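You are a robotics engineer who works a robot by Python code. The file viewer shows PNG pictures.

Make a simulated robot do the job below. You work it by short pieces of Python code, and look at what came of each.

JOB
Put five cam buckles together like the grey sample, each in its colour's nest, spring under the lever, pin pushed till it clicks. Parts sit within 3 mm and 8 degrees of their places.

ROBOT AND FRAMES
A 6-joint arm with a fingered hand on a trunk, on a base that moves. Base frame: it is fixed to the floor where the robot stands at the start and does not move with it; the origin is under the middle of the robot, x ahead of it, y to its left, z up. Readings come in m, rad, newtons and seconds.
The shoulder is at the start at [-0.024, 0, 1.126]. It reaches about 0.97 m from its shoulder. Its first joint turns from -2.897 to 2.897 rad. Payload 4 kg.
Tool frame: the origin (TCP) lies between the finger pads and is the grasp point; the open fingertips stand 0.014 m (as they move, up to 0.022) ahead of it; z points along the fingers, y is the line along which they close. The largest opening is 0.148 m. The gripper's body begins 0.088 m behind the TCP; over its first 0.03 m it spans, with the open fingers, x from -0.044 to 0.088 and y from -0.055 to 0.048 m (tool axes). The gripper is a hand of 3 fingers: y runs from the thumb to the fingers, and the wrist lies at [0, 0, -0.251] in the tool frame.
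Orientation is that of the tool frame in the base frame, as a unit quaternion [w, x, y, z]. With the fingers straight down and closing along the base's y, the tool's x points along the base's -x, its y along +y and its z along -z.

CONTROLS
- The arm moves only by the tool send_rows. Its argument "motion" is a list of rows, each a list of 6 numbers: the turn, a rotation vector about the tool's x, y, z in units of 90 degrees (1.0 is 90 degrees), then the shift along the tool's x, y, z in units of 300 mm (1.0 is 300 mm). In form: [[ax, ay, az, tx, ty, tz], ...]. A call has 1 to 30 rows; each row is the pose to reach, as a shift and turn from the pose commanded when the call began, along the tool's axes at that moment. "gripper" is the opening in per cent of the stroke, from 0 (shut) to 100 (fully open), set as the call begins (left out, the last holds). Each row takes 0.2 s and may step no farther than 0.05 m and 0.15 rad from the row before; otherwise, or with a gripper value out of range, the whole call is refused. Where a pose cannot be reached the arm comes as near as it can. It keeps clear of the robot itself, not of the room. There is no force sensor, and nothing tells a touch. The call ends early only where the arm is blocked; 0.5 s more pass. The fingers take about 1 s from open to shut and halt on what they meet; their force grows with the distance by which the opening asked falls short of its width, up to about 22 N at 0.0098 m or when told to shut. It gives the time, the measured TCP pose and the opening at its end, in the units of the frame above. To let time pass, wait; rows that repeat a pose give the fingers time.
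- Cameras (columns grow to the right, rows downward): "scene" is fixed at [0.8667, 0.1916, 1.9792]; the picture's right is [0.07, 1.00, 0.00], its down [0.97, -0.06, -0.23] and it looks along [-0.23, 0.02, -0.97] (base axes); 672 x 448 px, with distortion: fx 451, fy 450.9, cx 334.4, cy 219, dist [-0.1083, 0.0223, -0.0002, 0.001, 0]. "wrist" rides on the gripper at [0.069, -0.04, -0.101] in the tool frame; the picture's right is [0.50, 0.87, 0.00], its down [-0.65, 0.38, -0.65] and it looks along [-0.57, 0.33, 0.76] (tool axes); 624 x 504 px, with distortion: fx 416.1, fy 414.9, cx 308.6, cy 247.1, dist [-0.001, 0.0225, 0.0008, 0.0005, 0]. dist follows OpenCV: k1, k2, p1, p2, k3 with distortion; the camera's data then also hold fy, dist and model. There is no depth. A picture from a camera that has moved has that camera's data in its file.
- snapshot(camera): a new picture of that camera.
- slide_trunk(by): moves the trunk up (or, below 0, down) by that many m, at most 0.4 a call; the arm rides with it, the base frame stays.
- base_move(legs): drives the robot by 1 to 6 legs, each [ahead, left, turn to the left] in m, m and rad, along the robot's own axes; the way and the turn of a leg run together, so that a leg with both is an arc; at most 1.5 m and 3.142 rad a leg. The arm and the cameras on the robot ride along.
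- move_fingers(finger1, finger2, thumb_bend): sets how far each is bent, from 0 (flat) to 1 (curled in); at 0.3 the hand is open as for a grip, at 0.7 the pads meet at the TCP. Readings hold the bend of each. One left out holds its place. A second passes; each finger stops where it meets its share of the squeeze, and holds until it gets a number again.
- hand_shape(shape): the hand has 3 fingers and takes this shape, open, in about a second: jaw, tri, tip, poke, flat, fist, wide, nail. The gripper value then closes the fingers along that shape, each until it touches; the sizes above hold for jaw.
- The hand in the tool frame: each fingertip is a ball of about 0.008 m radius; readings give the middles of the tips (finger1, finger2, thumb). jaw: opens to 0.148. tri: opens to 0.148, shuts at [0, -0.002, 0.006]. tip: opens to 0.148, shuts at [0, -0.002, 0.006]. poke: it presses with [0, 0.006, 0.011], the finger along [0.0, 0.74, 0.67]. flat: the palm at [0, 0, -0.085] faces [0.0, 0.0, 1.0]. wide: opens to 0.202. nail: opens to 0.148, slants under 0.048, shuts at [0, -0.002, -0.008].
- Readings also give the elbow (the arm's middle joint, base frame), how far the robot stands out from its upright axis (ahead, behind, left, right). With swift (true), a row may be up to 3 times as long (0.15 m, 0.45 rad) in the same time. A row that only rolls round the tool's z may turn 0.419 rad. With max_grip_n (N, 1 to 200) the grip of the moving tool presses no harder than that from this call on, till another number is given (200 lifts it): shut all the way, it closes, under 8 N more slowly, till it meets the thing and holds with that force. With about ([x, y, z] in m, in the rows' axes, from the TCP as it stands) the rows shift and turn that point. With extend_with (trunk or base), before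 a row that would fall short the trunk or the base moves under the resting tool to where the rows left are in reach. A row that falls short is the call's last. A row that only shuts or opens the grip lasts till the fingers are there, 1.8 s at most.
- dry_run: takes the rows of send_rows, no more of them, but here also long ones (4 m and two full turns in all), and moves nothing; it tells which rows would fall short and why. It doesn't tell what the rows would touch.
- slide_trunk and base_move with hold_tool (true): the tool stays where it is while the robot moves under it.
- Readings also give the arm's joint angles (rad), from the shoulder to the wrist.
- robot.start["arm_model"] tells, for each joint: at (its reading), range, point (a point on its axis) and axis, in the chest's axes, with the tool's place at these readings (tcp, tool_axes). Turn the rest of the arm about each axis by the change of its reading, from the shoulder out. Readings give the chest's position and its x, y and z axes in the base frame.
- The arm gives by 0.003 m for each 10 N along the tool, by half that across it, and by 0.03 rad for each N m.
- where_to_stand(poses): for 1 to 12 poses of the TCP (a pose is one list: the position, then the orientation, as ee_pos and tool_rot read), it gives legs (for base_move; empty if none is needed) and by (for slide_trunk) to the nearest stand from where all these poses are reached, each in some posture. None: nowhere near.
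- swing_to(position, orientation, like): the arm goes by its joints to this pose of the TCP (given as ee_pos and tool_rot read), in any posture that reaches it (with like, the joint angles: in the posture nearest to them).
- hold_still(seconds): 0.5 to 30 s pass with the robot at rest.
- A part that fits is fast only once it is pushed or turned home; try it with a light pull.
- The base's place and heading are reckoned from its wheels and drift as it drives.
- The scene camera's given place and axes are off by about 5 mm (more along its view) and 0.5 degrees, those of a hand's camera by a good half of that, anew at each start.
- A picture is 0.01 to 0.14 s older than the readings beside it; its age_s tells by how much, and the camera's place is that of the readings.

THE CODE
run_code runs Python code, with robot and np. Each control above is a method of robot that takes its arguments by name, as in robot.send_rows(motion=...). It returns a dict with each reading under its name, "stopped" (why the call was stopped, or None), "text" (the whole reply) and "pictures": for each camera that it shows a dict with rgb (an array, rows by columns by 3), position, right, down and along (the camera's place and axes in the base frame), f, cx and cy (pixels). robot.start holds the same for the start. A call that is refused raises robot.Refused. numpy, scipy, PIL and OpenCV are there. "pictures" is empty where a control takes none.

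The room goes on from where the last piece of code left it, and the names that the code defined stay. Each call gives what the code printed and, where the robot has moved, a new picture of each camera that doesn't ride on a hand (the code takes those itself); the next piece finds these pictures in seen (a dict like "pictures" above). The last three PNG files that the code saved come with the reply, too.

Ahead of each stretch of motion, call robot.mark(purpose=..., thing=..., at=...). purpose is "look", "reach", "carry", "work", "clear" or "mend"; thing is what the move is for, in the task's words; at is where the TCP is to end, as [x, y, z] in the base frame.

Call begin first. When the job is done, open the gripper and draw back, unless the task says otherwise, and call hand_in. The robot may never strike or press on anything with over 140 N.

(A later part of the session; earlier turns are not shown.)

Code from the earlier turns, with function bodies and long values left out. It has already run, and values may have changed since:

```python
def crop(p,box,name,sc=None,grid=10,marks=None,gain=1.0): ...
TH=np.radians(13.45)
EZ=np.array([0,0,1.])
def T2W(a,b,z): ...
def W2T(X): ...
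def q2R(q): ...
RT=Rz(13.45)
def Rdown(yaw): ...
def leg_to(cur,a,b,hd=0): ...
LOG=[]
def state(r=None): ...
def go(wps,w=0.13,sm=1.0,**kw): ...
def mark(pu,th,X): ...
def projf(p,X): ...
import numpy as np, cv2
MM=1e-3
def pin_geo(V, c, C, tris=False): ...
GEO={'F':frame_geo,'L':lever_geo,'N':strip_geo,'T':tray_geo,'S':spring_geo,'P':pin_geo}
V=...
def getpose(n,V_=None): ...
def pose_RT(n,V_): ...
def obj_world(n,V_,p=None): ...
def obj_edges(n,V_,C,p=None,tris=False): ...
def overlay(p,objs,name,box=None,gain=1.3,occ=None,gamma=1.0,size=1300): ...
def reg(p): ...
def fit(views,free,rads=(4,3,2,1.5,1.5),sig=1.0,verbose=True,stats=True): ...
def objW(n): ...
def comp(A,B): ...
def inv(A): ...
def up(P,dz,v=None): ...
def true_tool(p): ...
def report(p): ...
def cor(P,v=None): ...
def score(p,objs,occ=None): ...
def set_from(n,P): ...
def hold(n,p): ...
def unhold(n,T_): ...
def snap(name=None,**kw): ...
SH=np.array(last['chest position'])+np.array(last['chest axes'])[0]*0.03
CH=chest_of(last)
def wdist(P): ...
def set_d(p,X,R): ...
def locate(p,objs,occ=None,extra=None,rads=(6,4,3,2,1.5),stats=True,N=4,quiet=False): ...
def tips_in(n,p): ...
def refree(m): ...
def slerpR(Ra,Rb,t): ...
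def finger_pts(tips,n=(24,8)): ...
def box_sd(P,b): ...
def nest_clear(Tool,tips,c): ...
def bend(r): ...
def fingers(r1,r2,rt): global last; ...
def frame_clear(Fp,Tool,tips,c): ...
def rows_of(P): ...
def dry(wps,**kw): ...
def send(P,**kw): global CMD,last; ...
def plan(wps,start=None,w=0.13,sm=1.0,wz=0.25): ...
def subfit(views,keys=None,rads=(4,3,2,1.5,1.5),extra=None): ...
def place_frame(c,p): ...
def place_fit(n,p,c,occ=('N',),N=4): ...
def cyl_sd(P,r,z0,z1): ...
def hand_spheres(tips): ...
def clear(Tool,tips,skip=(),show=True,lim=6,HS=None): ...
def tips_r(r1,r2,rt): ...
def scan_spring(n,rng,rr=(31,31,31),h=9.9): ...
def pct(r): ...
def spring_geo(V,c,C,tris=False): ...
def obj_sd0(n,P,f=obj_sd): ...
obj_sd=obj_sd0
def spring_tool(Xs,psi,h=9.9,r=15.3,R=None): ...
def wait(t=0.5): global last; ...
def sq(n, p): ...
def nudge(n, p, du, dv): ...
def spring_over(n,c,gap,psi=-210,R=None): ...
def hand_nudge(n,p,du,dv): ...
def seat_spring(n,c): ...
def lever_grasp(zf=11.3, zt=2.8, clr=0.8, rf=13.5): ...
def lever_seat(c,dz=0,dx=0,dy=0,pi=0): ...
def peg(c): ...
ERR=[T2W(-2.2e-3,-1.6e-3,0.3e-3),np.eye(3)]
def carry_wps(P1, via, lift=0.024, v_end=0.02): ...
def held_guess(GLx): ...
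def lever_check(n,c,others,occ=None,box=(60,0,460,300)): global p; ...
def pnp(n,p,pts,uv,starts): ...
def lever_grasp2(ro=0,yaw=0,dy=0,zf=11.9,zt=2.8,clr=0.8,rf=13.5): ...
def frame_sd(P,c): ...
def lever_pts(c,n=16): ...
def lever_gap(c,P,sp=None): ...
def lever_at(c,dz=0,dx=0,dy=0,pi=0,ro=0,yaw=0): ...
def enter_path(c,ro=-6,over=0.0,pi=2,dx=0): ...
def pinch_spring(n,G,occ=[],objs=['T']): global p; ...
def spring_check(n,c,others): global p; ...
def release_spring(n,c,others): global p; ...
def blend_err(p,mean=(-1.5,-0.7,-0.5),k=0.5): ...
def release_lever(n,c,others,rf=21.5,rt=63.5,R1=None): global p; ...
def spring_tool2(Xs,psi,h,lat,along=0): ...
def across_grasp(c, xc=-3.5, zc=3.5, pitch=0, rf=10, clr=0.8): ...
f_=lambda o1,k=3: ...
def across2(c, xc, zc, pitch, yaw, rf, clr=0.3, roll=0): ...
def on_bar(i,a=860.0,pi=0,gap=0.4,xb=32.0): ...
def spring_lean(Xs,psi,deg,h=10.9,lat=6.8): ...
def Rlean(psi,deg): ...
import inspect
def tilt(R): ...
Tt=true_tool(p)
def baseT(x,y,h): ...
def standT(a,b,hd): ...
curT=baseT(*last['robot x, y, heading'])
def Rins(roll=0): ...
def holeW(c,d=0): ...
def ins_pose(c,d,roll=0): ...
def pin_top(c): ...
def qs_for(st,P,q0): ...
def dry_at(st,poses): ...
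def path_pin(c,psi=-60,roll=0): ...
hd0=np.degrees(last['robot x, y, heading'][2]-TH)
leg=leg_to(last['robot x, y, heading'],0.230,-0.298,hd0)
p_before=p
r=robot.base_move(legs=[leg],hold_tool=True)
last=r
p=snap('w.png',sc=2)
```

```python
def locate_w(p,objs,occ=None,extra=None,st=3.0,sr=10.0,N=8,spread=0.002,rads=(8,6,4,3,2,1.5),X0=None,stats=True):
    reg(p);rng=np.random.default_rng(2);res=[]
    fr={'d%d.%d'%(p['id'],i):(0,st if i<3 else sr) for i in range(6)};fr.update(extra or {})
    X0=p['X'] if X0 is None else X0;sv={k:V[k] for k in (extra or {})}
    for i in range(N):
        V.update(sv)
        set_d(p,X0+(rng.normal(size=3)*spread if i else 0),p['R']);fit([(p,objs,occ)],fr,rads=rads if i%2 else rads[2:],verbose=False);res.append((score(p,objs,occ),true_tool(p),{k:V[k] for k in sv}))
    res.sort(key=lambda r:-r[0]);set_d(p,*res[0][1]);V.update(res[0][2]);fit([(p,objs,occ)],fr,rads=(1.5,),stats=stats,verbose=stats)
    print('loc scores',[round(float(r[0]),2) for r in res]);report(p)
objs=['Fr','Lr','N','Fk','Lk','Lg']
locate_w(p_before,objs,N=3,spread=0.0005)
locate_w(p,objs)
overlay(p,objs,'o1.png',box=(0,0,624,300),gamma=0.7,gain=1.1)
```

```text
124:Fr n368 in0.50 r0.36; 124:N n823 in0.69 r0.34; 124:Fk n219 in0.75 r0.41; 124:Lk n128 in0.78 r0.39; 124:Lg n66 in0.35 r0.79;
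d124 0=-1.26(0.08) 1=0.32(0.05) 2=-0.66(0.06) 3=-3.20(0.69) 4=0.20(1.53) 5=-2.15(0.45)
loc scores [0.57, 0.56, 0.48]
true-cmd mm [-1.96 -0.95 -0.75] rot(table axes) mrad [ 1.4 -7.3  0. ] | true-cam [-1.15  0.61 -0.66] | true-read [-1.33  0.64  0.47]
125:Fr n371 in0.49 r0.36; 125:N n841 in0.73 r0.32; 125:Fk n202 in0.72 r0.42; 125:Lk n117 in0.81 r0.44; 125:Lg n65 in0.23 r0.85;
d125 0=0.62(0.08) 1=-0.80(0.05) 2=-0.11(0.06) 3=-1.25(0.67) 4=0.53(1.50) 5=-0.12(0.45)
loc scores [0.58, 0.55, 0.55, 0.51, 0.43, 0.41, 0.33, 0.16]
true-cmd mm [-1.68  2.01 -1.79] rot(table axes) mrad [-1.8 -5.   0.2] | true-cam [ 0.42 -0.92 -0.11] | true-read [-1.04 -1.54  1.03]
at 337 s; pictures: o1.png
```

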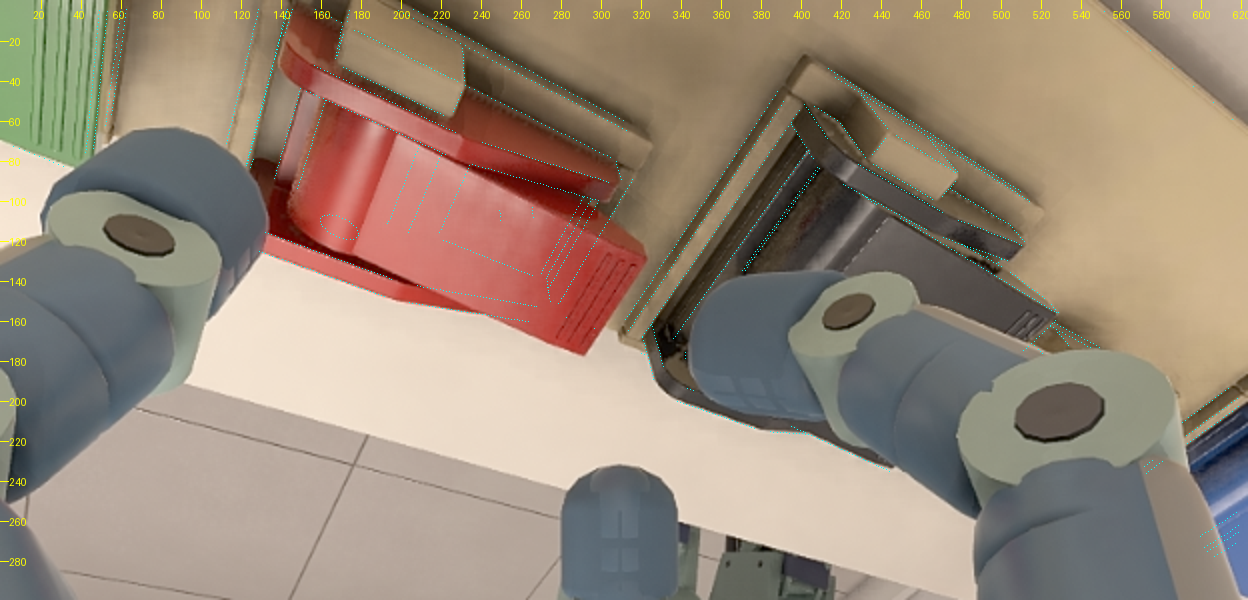

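```python
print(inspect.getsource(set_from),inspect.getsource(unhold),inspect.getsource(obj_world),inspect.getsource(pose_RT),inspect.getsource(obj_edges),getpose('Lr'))
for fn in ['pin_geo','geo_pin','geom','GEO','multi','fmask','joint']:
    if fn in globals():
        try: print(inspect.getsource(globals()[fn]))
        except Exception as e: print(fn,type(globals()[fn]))
```

```text
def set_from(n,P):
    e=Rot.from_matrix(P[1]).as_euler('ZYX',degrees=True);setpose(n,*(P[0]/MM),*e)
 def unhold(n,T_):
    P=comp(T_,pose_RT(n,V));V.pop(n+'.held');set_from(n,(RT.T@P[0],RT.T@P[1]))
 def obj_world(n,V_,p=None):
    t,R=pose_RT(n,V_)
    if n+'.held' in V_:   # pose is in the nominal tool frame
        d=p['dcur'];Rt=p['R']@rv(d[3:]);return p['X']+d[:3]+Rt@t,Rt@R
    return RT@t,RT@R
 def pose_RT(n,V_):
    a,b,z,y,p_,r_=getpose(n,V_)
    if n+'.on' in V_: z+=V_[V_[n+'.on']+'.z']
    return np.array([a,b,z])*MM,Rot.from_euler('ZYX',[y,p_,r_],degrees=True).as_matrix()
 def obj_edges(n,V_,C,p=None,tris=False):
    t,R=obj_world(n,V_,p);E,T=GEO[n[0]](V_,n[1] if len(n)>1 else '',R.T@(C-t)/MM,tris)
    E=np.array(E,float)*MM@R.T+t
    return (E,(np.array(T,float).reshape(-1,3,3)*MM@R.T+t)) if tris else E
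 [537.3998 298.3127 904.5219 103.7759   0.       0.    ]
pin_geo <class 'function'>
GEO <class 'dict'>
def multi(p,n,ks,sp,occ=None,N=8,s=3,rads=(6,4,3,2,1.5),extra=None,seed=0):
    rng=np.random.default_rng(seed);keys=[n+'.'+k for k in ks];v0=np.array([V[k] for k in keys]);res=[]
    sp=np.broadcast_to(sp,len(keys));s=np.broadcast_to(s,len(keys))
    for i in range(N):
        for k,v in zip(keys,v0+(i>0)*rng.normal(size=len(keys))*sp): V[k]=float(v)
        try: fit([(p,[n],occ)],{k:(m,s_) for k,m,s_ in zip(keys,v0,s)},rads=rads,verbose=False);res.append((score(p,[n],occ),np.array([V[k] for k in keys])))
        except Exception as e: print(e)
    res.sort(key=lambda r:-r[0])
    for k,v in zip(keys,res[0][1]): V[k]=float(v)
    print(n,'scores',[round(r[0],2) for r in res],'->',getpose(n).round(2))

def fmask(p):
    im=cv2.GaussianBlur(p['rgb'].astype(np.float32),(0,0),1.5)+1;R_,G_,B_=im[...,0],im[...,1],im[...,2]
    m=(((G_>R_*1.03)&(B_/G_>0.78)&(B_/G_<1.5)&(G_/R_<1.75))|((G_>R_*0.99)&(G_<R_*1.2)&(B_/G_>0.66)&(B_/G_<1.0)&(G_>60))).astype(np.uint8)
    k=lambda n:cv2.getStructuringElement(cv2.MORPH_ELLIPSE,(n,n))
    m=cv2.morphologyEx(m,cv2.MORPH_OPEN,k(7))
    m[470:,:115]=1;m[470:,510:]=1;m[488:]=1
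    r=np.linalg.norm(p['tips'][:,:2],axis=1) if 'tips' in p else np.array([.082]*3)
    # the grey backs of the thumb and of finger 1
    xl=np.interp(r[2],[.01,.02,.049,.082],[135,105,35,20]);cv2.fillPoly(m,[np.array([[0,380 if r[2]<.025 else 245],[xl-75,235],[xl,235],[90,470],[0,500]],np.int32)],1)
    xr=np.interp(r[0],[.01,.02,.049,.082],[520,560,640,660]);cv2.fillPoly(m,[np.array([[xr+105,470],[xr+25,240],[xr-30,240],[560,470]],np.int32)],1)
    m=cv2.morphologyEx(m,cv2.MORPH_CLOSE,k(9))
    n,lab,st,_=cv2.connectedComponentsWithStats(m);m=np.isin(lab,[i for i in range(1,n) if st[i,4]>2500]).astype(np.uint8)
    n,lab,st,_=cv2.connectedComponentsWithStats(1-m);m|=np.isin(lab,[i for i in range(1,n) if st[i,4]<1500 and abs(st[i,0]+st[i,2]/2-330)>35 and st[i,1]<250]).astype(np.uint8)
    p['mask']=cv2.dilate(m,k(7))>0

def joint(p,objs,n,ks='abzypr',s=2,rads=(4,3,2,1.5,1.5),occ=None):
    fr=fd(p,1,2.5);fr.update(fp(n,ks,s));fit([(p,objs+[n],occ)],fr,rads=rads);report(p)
at 337 s; pictures: none, as the robot has not moved
```

```python
def set_world(n,P):
    V.pop(n+'.held',None);V.pop(n+'.on',None);set_from(n,(RT.T@P[0],RT.T@P[1]))
set_world('Lr',lever_at('r',0,-0.1,0.1,0,0))
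locate_w(p,objs,N=3,spread=0.0005)
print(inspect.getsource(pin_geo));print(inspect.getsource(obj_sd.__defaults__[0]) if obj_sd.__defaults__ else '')
for c in 'bykrg': print(getpose('P'+c),V.get('P'+c+'.on'))
print({k:round(v,2) for k,v in V.items() if '.' not in k})
CH=(np.array(last['chest position']),np.array(last['chest axes']).T);SH=CH[0]+CH[1]@np.array([0.03,0,0]);print(W2T(SH))
Tt=true_tool(p);ERR[0]=T2W(-1.3e-3,-1.5e-3,0);ERR[1]=np.eye(3)
CMD=[Tt[0]-ERR[0],q2R(last['tool_rot'])]
curT=baseT(*last['robot x, y, heading'])
```

```text
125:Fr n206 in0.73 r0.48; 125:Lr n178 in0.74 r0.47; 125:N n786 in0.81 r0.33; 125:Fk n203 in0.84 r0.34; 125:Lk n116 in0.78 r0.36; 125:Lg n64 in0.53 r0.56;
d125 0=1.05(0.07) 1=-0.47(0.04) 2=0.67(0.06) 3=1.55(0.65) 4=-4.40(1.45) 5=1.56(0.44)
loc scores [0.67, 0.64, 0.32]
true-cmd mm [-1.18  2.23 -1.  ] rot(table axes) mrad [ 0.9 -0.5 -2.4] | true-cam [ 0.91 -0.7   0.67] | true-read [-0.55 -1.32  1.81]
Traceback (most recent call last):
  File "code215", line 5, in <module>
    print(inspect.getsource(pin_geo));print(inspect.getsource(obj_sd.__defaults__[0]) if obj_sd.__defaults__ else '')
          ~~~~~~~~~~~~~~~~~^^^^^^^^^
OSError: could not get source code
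at 337 s; pictures: none, as the robot has not moved
```

```python
for c in 'bykrg': print(getpose('P'+c),V.get('P'+c+'.on'))
print({k:round(v,2) for k,v in V.items() if '.' not in k})
CH=(np.array(last['chest position']),np.array(last['chest axes']).T);SH=CH[0]+CH[1]@np.array([0.03,0,0]);print(W2T(SH))
Tt=true_tool(p);ERR[0]=T2W(-1.3e-3,-1.5e-3,0);ERR[1]=np.eye(3)
CMD=[Tt[0]-ERR[0],q2R(last['tool_rot'])]
curT=baseT(*last['robot x, y, heading'])
E,T_=GEO['P'](V,'r',np.array([100.,0,50]),True);E=np.array(E);print(E.shape,np.unique(E[:,:,2].round(2)),np.unique(np.linalg.norm(E[:,:,:2],axis=2).round(2)))
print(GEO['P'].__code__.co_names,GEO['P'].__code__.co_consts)
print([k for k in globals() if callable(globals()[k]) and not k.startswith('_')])
```

```text
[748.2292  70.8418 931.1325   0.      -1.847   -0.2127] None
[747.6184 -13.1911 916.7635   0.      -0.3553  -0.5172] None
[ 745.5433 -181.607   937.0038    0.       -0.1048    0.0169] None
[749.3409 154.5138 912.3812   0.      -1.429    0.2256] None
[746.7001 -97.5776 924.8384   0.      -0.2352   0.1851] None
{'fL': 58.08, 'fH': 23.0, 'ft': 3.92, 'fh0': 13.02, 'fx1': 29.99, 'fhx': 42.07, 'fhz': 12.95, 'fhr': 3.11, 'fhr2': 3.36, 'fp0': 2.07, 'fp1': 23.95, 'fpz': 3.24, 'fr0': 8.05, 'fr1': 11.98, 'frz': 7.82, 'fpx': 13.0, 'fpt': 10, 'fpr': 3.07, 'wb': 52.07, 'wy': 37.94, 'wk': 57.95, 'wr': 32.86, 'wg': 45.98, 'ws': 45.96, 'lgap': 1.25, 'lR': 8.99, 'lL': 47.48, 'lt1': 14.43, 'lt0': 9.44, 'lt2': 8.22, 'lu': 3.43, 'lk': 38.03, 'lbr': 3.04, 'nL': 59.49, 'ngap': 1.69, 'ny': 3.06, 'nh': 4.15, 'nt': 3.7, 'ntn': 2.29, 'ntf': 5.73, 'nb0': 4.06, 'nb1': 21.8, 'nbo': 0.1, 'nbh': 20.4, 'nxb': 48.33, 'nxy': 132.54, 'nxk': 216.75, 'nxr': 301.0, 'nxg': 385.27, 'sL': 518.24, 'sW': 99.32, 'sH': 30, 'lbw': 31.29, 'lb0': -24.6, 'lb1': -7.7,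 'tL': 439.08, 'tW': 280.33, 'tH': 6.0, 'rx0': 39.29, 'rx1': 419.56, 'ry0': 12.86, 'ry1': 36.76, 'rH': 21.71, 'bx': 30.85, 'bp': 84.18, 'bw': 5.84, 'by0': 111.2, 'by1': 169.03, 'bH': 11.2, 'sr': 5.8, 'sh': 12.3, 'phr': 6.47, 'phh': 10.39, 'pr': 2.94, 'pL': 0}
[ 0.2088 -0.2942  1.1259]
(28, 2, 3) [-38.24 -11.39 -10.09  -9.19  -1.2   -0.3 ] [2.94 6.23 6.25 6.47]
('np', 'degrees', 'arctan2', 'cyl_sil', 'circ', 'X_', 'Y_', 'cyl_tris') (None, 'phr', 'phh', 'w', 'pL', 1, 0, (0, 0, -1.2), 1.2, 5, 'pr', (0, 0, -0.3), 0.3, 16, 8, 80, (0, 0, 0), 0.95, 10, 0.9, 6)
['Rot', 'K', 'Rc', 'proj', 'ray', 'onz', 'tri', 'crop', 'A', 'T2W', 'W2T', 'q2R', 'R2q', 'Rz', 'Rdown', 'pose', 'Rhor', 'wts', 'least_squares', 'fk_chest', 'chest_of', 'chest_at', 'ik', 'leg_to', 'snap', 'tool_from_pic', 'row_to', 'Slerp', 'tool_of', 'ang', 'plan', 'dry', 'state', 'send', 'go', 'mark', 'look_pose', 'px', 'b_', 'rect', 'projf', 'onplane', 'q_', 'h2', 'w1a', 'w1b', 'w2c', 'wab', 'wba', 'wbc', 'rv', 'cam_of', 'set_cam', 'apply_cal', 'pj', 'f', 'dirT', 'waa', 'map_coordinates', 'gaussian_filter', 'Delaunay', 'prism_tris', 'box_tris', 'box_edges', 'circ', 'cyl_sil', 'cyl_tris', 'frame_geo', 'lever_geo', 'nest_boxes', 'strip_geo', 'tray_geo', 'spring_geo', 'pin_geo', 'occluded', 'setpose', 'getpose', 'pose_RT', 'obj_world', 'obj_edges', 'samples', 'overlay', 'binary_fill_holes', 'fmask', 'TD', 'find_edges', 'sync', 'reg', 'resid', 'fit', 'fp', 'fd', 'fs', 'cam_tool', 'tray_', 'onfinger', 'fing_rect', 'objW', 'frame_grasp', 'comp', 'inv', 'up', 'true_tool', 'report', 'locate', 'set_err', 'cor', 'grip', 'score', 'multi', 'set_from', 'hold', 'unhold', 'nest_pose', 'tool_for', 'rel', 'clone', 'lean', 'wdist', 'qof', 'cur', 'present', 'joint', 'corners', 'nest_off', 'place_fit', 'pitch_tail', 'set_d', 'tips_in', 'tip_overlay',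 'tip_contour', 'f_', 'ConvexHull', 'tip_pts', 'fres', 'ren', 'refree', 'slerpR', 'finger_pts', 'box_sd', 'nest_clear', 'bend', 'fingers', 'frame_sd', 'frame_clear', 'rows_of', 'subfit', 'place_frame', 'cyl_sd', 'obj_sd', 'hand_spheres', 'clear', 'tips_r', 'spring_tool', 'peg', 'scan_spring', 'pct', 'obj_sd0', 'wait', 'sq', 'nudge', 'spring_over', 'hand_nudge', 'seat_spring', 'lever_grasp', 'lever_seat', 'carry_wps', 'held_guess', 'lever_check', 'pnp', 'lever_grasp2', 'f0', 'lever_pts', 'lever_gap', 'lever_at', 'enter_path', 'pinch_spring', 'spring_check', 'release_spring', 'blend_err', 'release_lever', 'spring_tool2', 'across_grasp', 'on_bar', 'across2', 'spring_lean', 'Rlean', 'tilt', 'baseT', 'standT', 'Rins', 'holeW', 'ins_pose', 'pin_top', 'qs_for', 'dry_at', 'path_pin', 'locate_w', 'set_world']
at 337 s; pictures: none, as the robot has not moved
```

```python
ZG=4.5
def pin_grasp(c,psi,zg=ZG): return (pin_top(c)+EZ*(6-zg)*MM,Rdown(psi))
G=pin_grasp('r',0)
Pl=cor(up(G,0.020))
X0,R0=CMD
Rm=Rdown(-90)
wps=[(T2W(0.63,0.13,0.965),slerpR(R0,Rm,0.5)),(T2W(0.67,0.14,0.965),Rm),(Pl[0]+EZ*0.012,Pl[1]),(Pl[0],Pl[1],0.01)]
for P in plan(wps,w=0.14)[::3]:
    print(W2T(P[0]).round(3),wdist(P),end=' ');clear(P,tips_r(20,20,50),lim=10)
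print(wdist(G),wdist(up(G,0.04)))
mark('reach','red pin',G[0])
go(wps,w=0.14,gripper=pct(20),max_grip_n=30)
print((np.array(last['fingertips'])/MM).round(1).tolist())
p=snap('w.png',sc=2)
locate(p,['T','Pr'],[])
overlay(p,['T','Pr'],'o1.png',box=(150,20,480,280),gamma=0.8,gain=1.1)
```

```text
[0.596 0.125 0.955] 0.6129 (17.1, 'Lg', 'th')
[0.613 0.127 0.96 ] 0.615 (20.9, 'Lg', 'th')
[0.632 0.131 0.965] 0.619 (28.4, 'Lg', 'th')
[0.653 0.136 0.965] 0.6284 (36.0, 'Fr', 'th')
[0.674 0.141 0.964] 0.6433 (37.6, 'Lr', 'th')
[0.695 0.145 0.959] 0.661 (41.0, 'Lk', 'th')
[0.717 0.149 0.954] 0.679 (26.8, 'Pr', 'f2')
[0.738 0.154 0.949] 0.6972 (21.6, 'Pr', 'f2')
[0.751 0.156 0.937] 0.7072 (16.1, 'Pb', 'th')
0.7036 0.707
t 342.9 T [0.7488 0.1536 0.9329] err mm [-1.9 -2.5 -1. ] rot err 0.0076 gap 0.0246 bend [0.64, 0.64, 0.63] q [-0.745, 1.082, 0.0, 0.649, -0.089, 1.319, -0.845] stop None
[[17.1, 10.7, 6.5], [-16.3, 9.5, 6.5], [-0.1, -20.1, 5.7]]
pic 126 6 tool [0.7497 0.1533 0.9327]
126:T n225 in0.71 r0.37; 126:Pr n69 in0.81 r0.31;
d126 0=-0.15(0.10) 1=-1.16(0.13) 2=1.01(0.24) 3=-1.18(1.34) 4=-2.32(1.09) 5=1.39(0.76)
loc scores [0.61, 0.6, 0.5, 0.3]
true-cmd mm [-1.32 -3.86 -0.14] rot(table axes) mrad [-1.   6.3 -6.3] | true-cam [-0.41 -1.1   1.01] | true-read [ 0.57 -1.4   0.84]
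at 343 s; pictures: scene, w.png, o1.png
```

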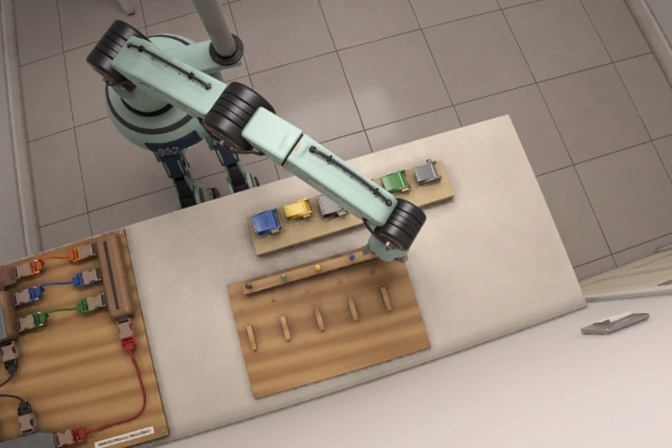

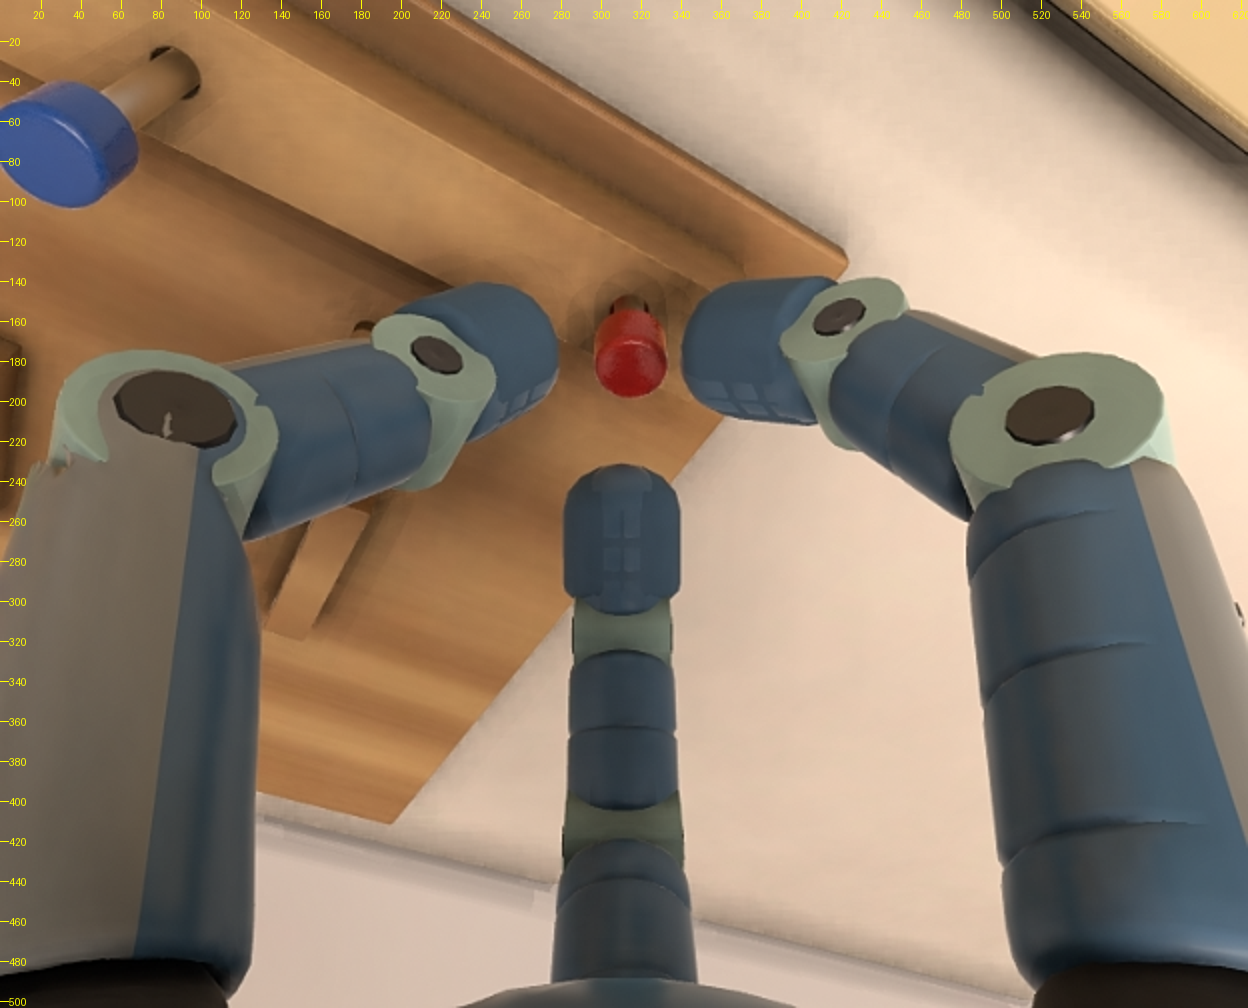

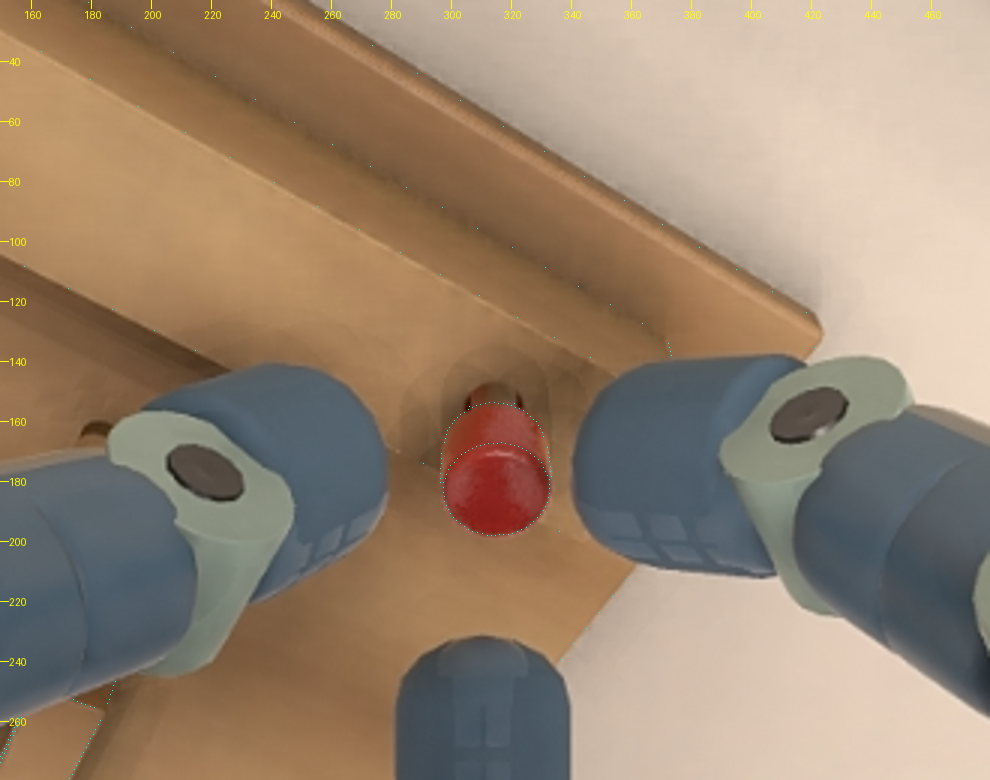

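```python
blend_err(p,(-1.3,-3.5,0),0.7)
go([cor(up(G,0.008),0.008),cor(G,0.004)],sm=0)
p=snap('w.png',sc=2)
locate(p,['T','Pr','Pb'],[])
print(tips_in('Pr',p))
D=comp(inv(true_tool(p)),objW('Pr'));print('head top in tool',(D[0]/MM).round(2))
overlay(p,['T','Pr','Pb'],'o1.png',box=(200,100,420,280),gamma=0.8,gain=1.1)
```

```text
t 343.9 T [0.7509 0.157  0.9119] err mm [ 0.3 -1.2 -2.1] rot err 0.0029 gap 0.0246 bend [0.64, 0.64, 0.63] q [-0.747, 1.107, 0.0, 0.658, -0.098, 1.281, -0.843] stop None
pic 127 6 tool [0.7512 0.1543 0.9134]
127:T n206 in0.76 r0.30; 127:Pr n84 in0.73 r0.39; 127:Pb n50 in0.56 r0.47;
d127 0=-1.25(0.07) 1=-0.13(0.05) 2=0.27(0.11) 3=-2.09(1.23) 4=0.92(0.81) 5=0.43(0.59)
loc scores [0.59, 0.59, 0.59, 0.58]
true-cmd mm [-0.69 -3.79 -0.28] rot(table axes) mrad [-2.6  2.6 -4.7] | true-cam [-1.24  0.16  0.27] | true-read [-0.96 -2.57  1.8 ]
[[-16.6  10.6  -4.9]
 [ 16.8   9.4  -5.6]
 [  0.6 -20.2  -4.3]]
head top in tool [0.62 0.04 1.32]
at 344 s; pictures: scene, w.png, o1.png
```

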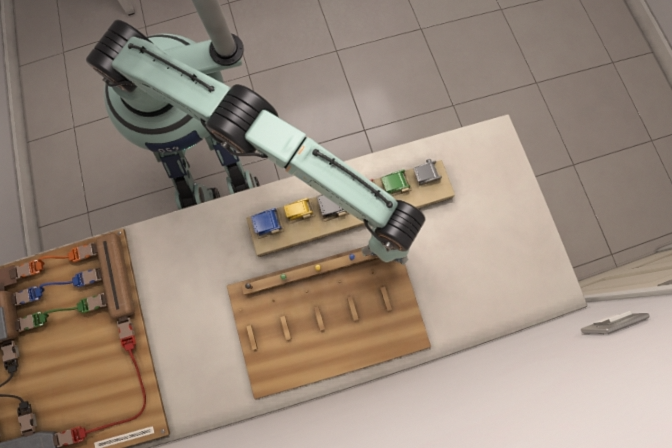

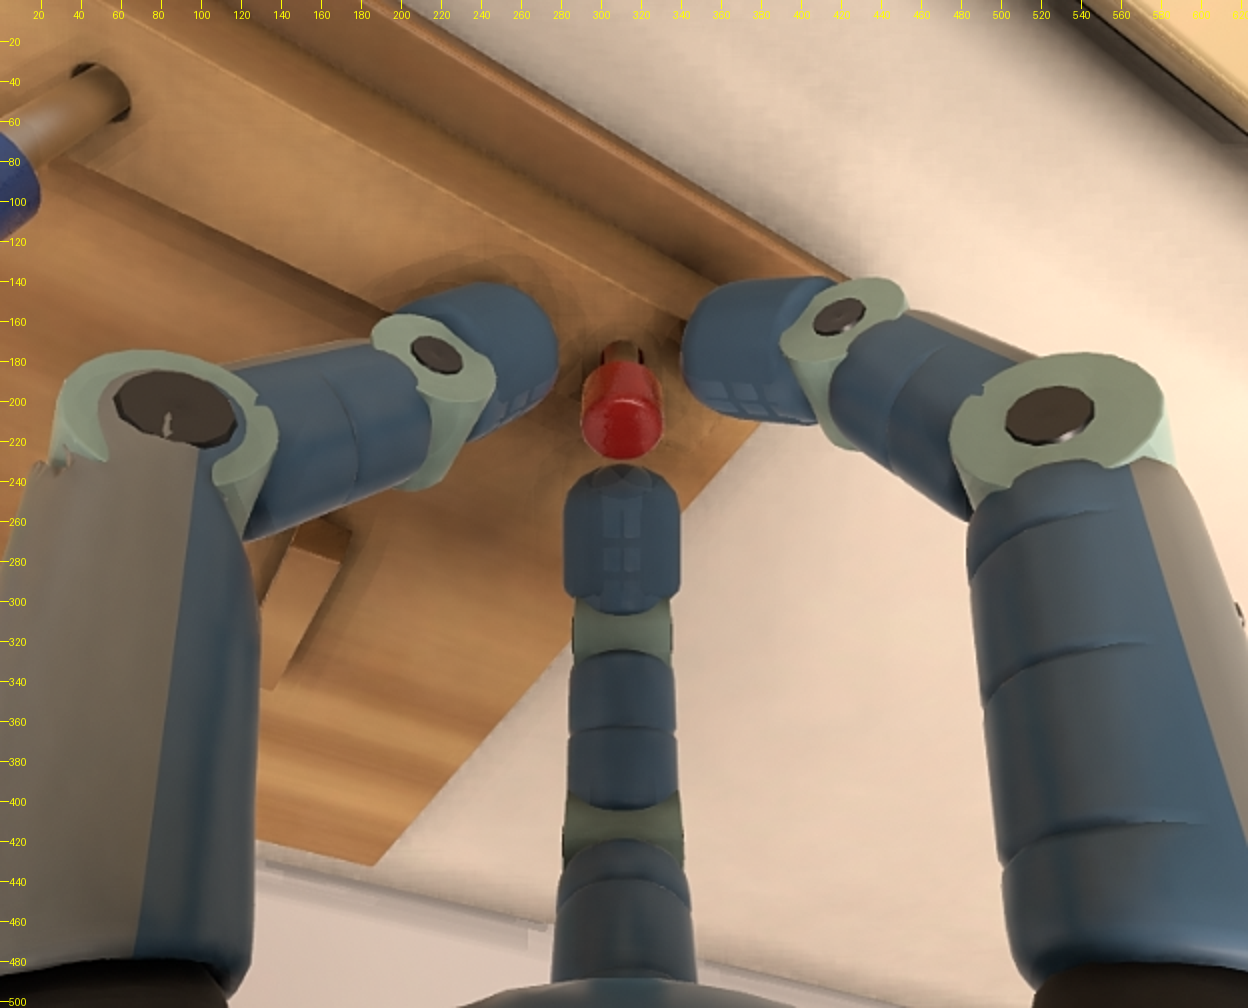

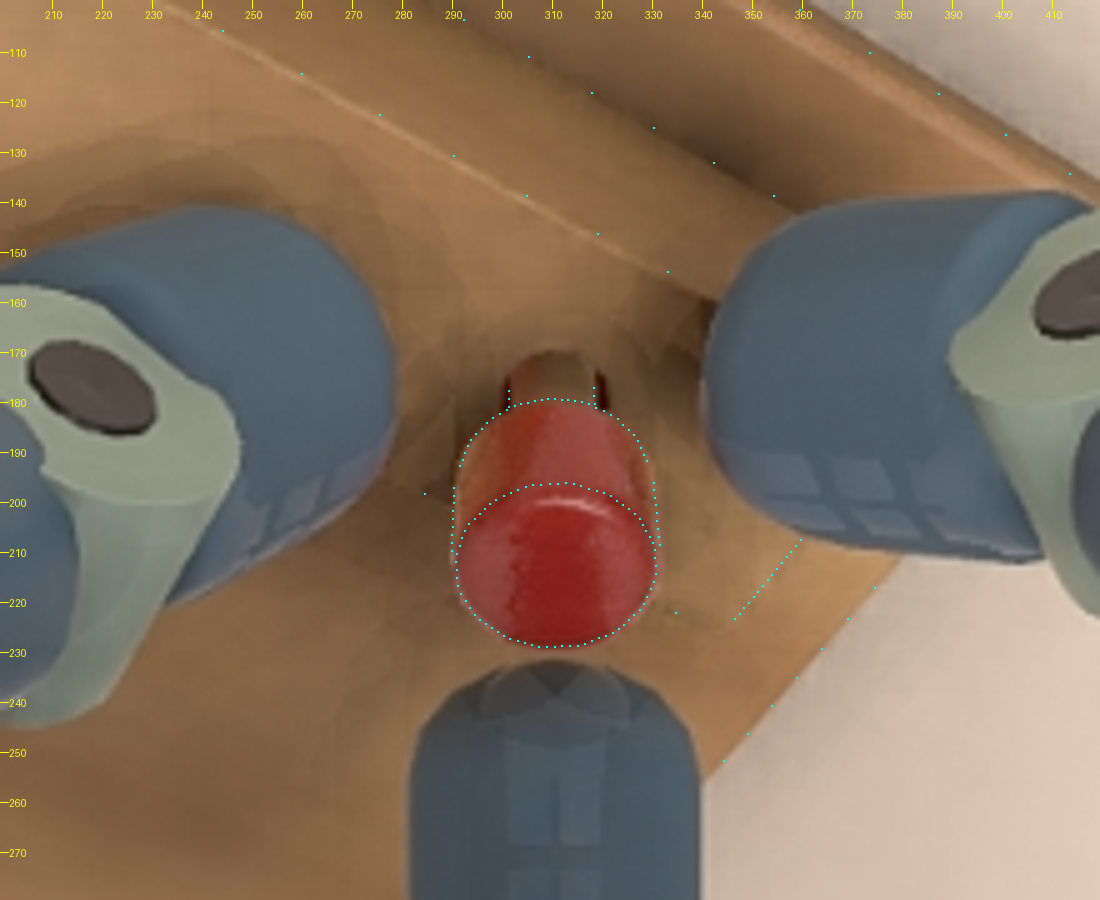

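```python
def setgrip(g,n=None):
    global last
    kw={} if n is None else {'max_grip_n':n}
    r=robot.send_rows(motion=[[0,0,0,0,0,0]],gripper=g,**kw);last=r;LOG.append(r);state();print((np.array(r['fingertips'])/MM).round(1).tolist());return r
setgrip(0,12)
pc=snap('w0.png',sc=2)
hold('Pr',p)
mark('carry','red pin',ins_pose('r',18)[0])
go([up(CMD,0.026,0.007),up(CMD,0.034,0.01)],sm=0)
print((np.array(last['fingertips'])/MM).round(1).tolist())
p=snap('w.png',sc=2)
crop(p,(250,110,370,250),'o1.png',gain=1.3)
crop(pc,(250,110,370,250),'o2.png',gain=1.3)
```

```text
t 345.3 T [0.7509 0.1569 0.912 ] err mm [ 0.2 -1.3 -2. ] rot err 0.0029 gap 0.0097 bend [0.68, 0.68, 0.68] q [-0.747, 1.107, 0.0, 0.658, -0.098, 1.281, -0.843] stop None
[[9.8, 6.4, 5.0], [-10.0, 6.6, 4.8], [-0.1, -11.5, 5.2]]
pic 128 6 tool [0.7513 0.1542 0.9135]
t 346.7 T [0.7497 0.1566 0.9465] err mm [-1.  -1.6 -1.5] rot err 0.0029 gap 0.0097 bend [0.68, 0.68, 0.68] q [-0.752, 1.072, 0.0, 0.627, -0.096, 1.346, -0.846] stop None
[[9.8, 6.4, 5.0], [-10.0, 6.6, 4.8], [-0.1, -11.5, 5.2]]
pic 129 6 tool [0.7496 0.1562 0.9483]
at 347 s; pictures: scene, w.png, o1.png, o2.png
```

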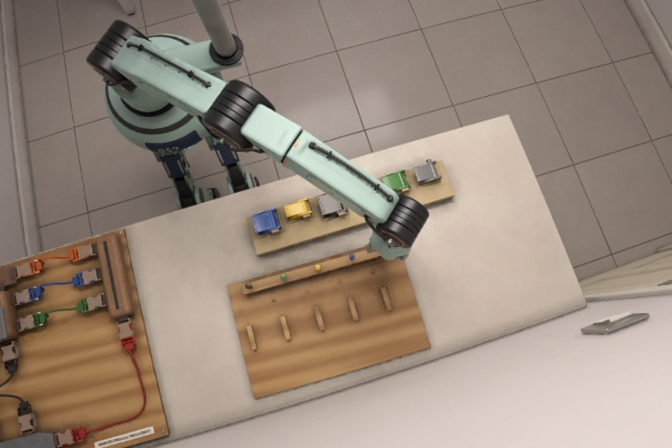

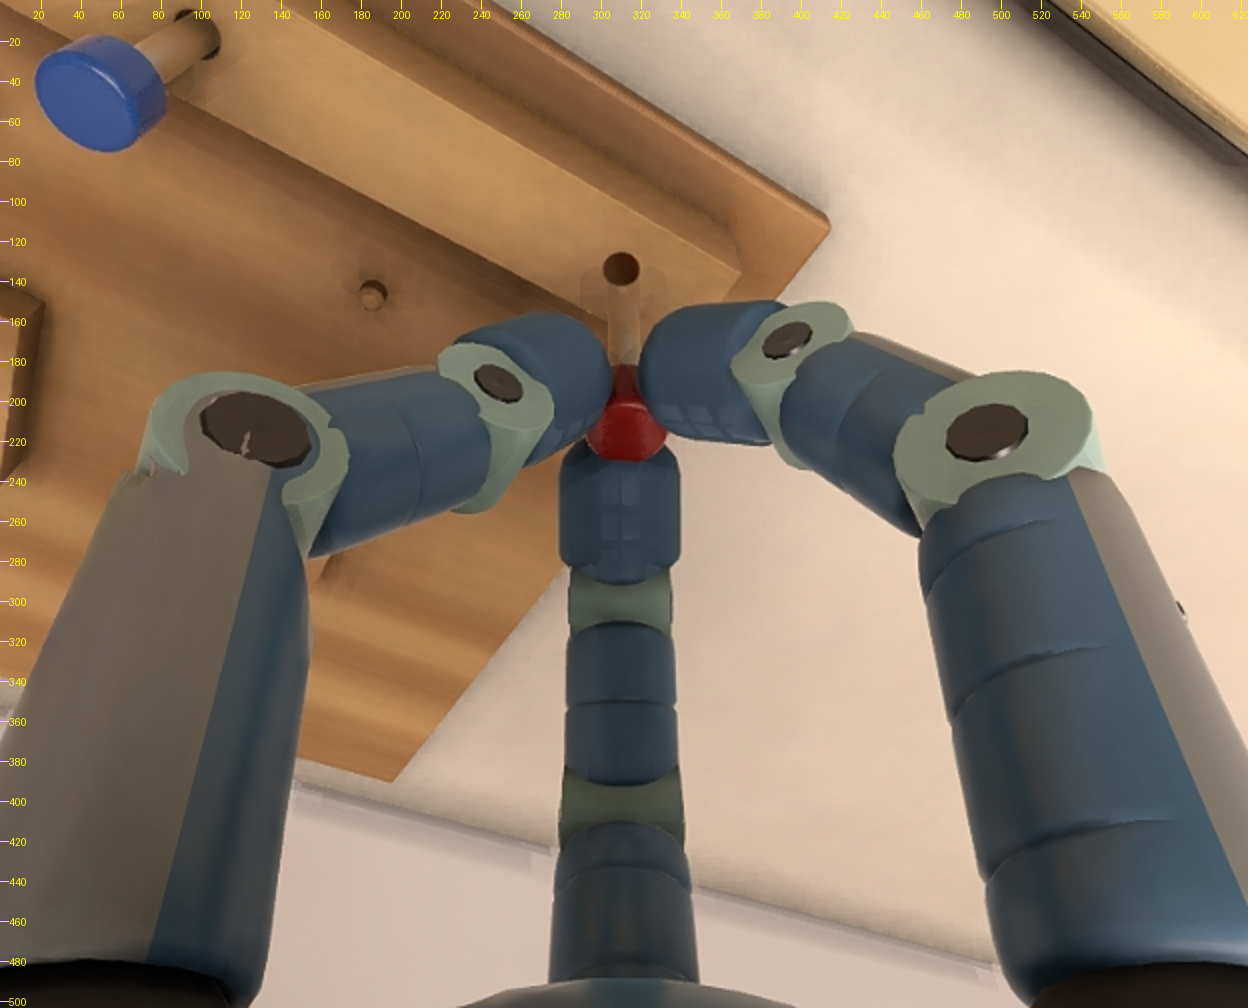

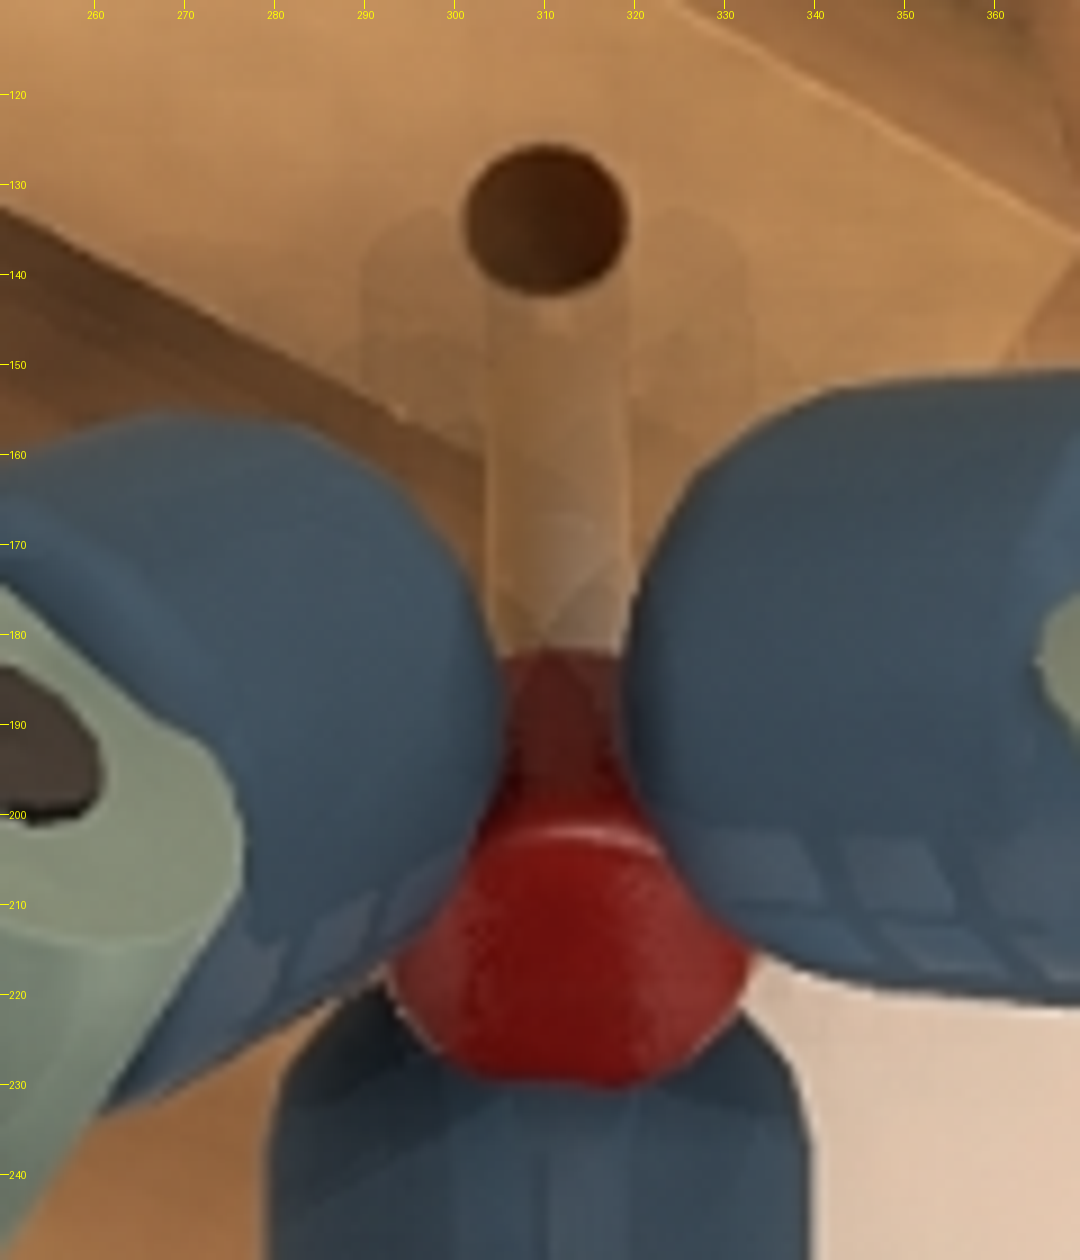

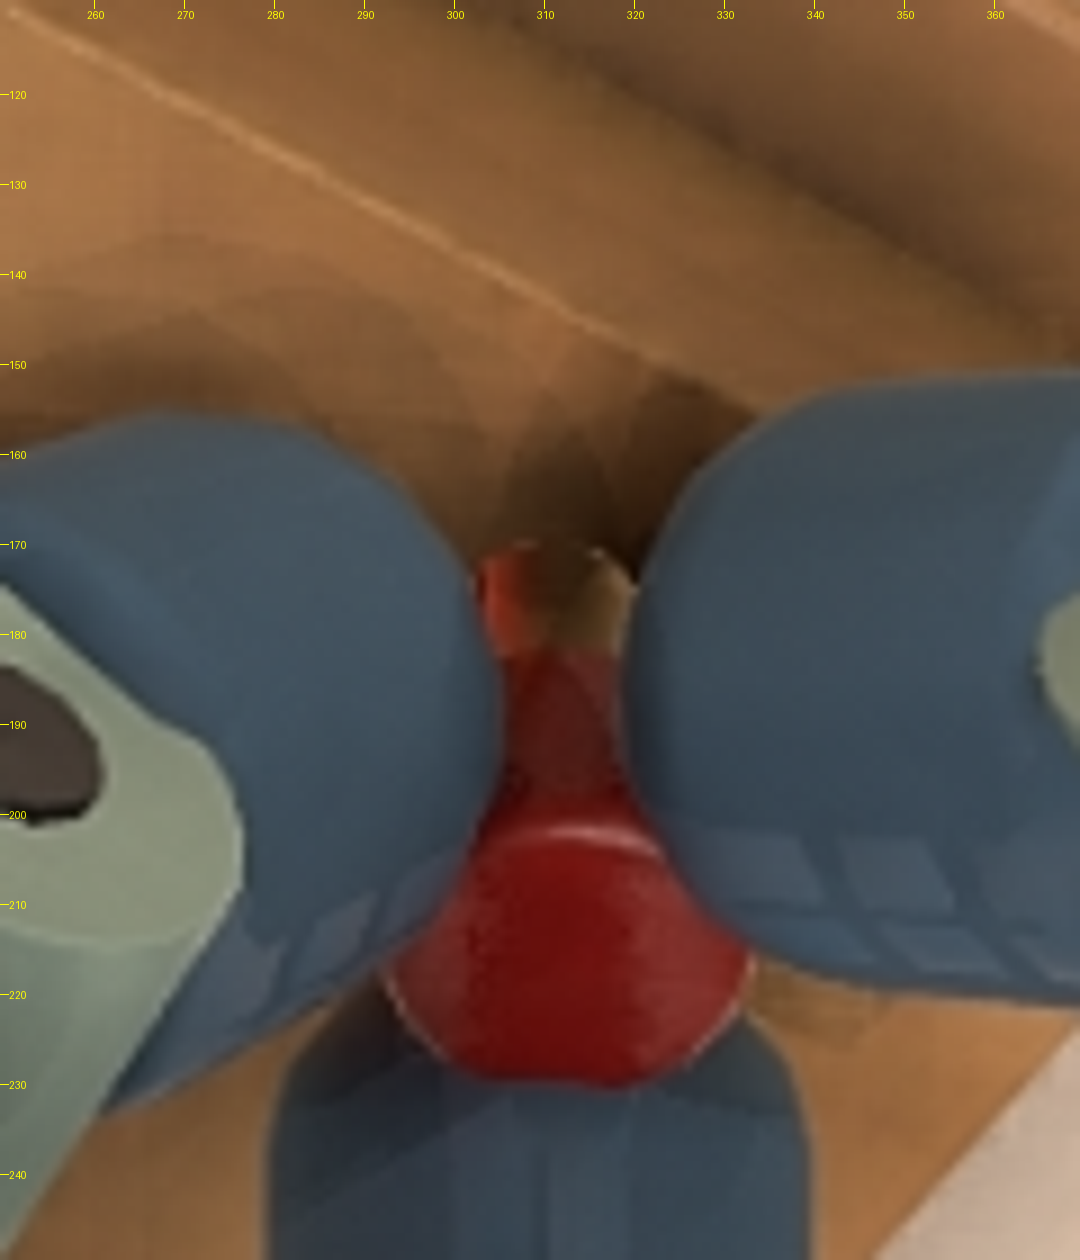

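```python
def tool_px(p,P): 
    X,R=true_tool(p);return projf(p,np.atleast_2d(P)*MM@R.T+X)
print(getpose('Pr'))
for z in (1.3,11.7,40,42,44.6,47): print(z,tool_px(p,[0,0,z]).round(1))
def enh(p,box,name,marks=None,lo=1,hi=99,sc=None):
    x0,y0,x1,y1=box;im=p['rgb'].astype(float).copy();r=im[y0:y1,x0:x1]
    a,b=np.percentile(r,lo,axis=(0,1)),np.percentile(r,hi,axis=(0,1))
    crop(np.clip((im-a)/(b-a)*255,0,255),box,name,marks=marks,sc=sc,grid=5)
enh(p,(295,135,327,165),'o1.png',lo=25,hi=99)
```

```text
[   0.6233    0.0384    1.3171  179.9854    1.3243 -179.6647]
1.3 [[309.7 215.1]]
11.7 [[309.5 196.1]]
40 [[309.  153.8]]
42 [[309.  151.2]]
44.6 [[309. 148.]]
47 [[308.9 145. ]]
at 347 s; pictures: o1.png
```

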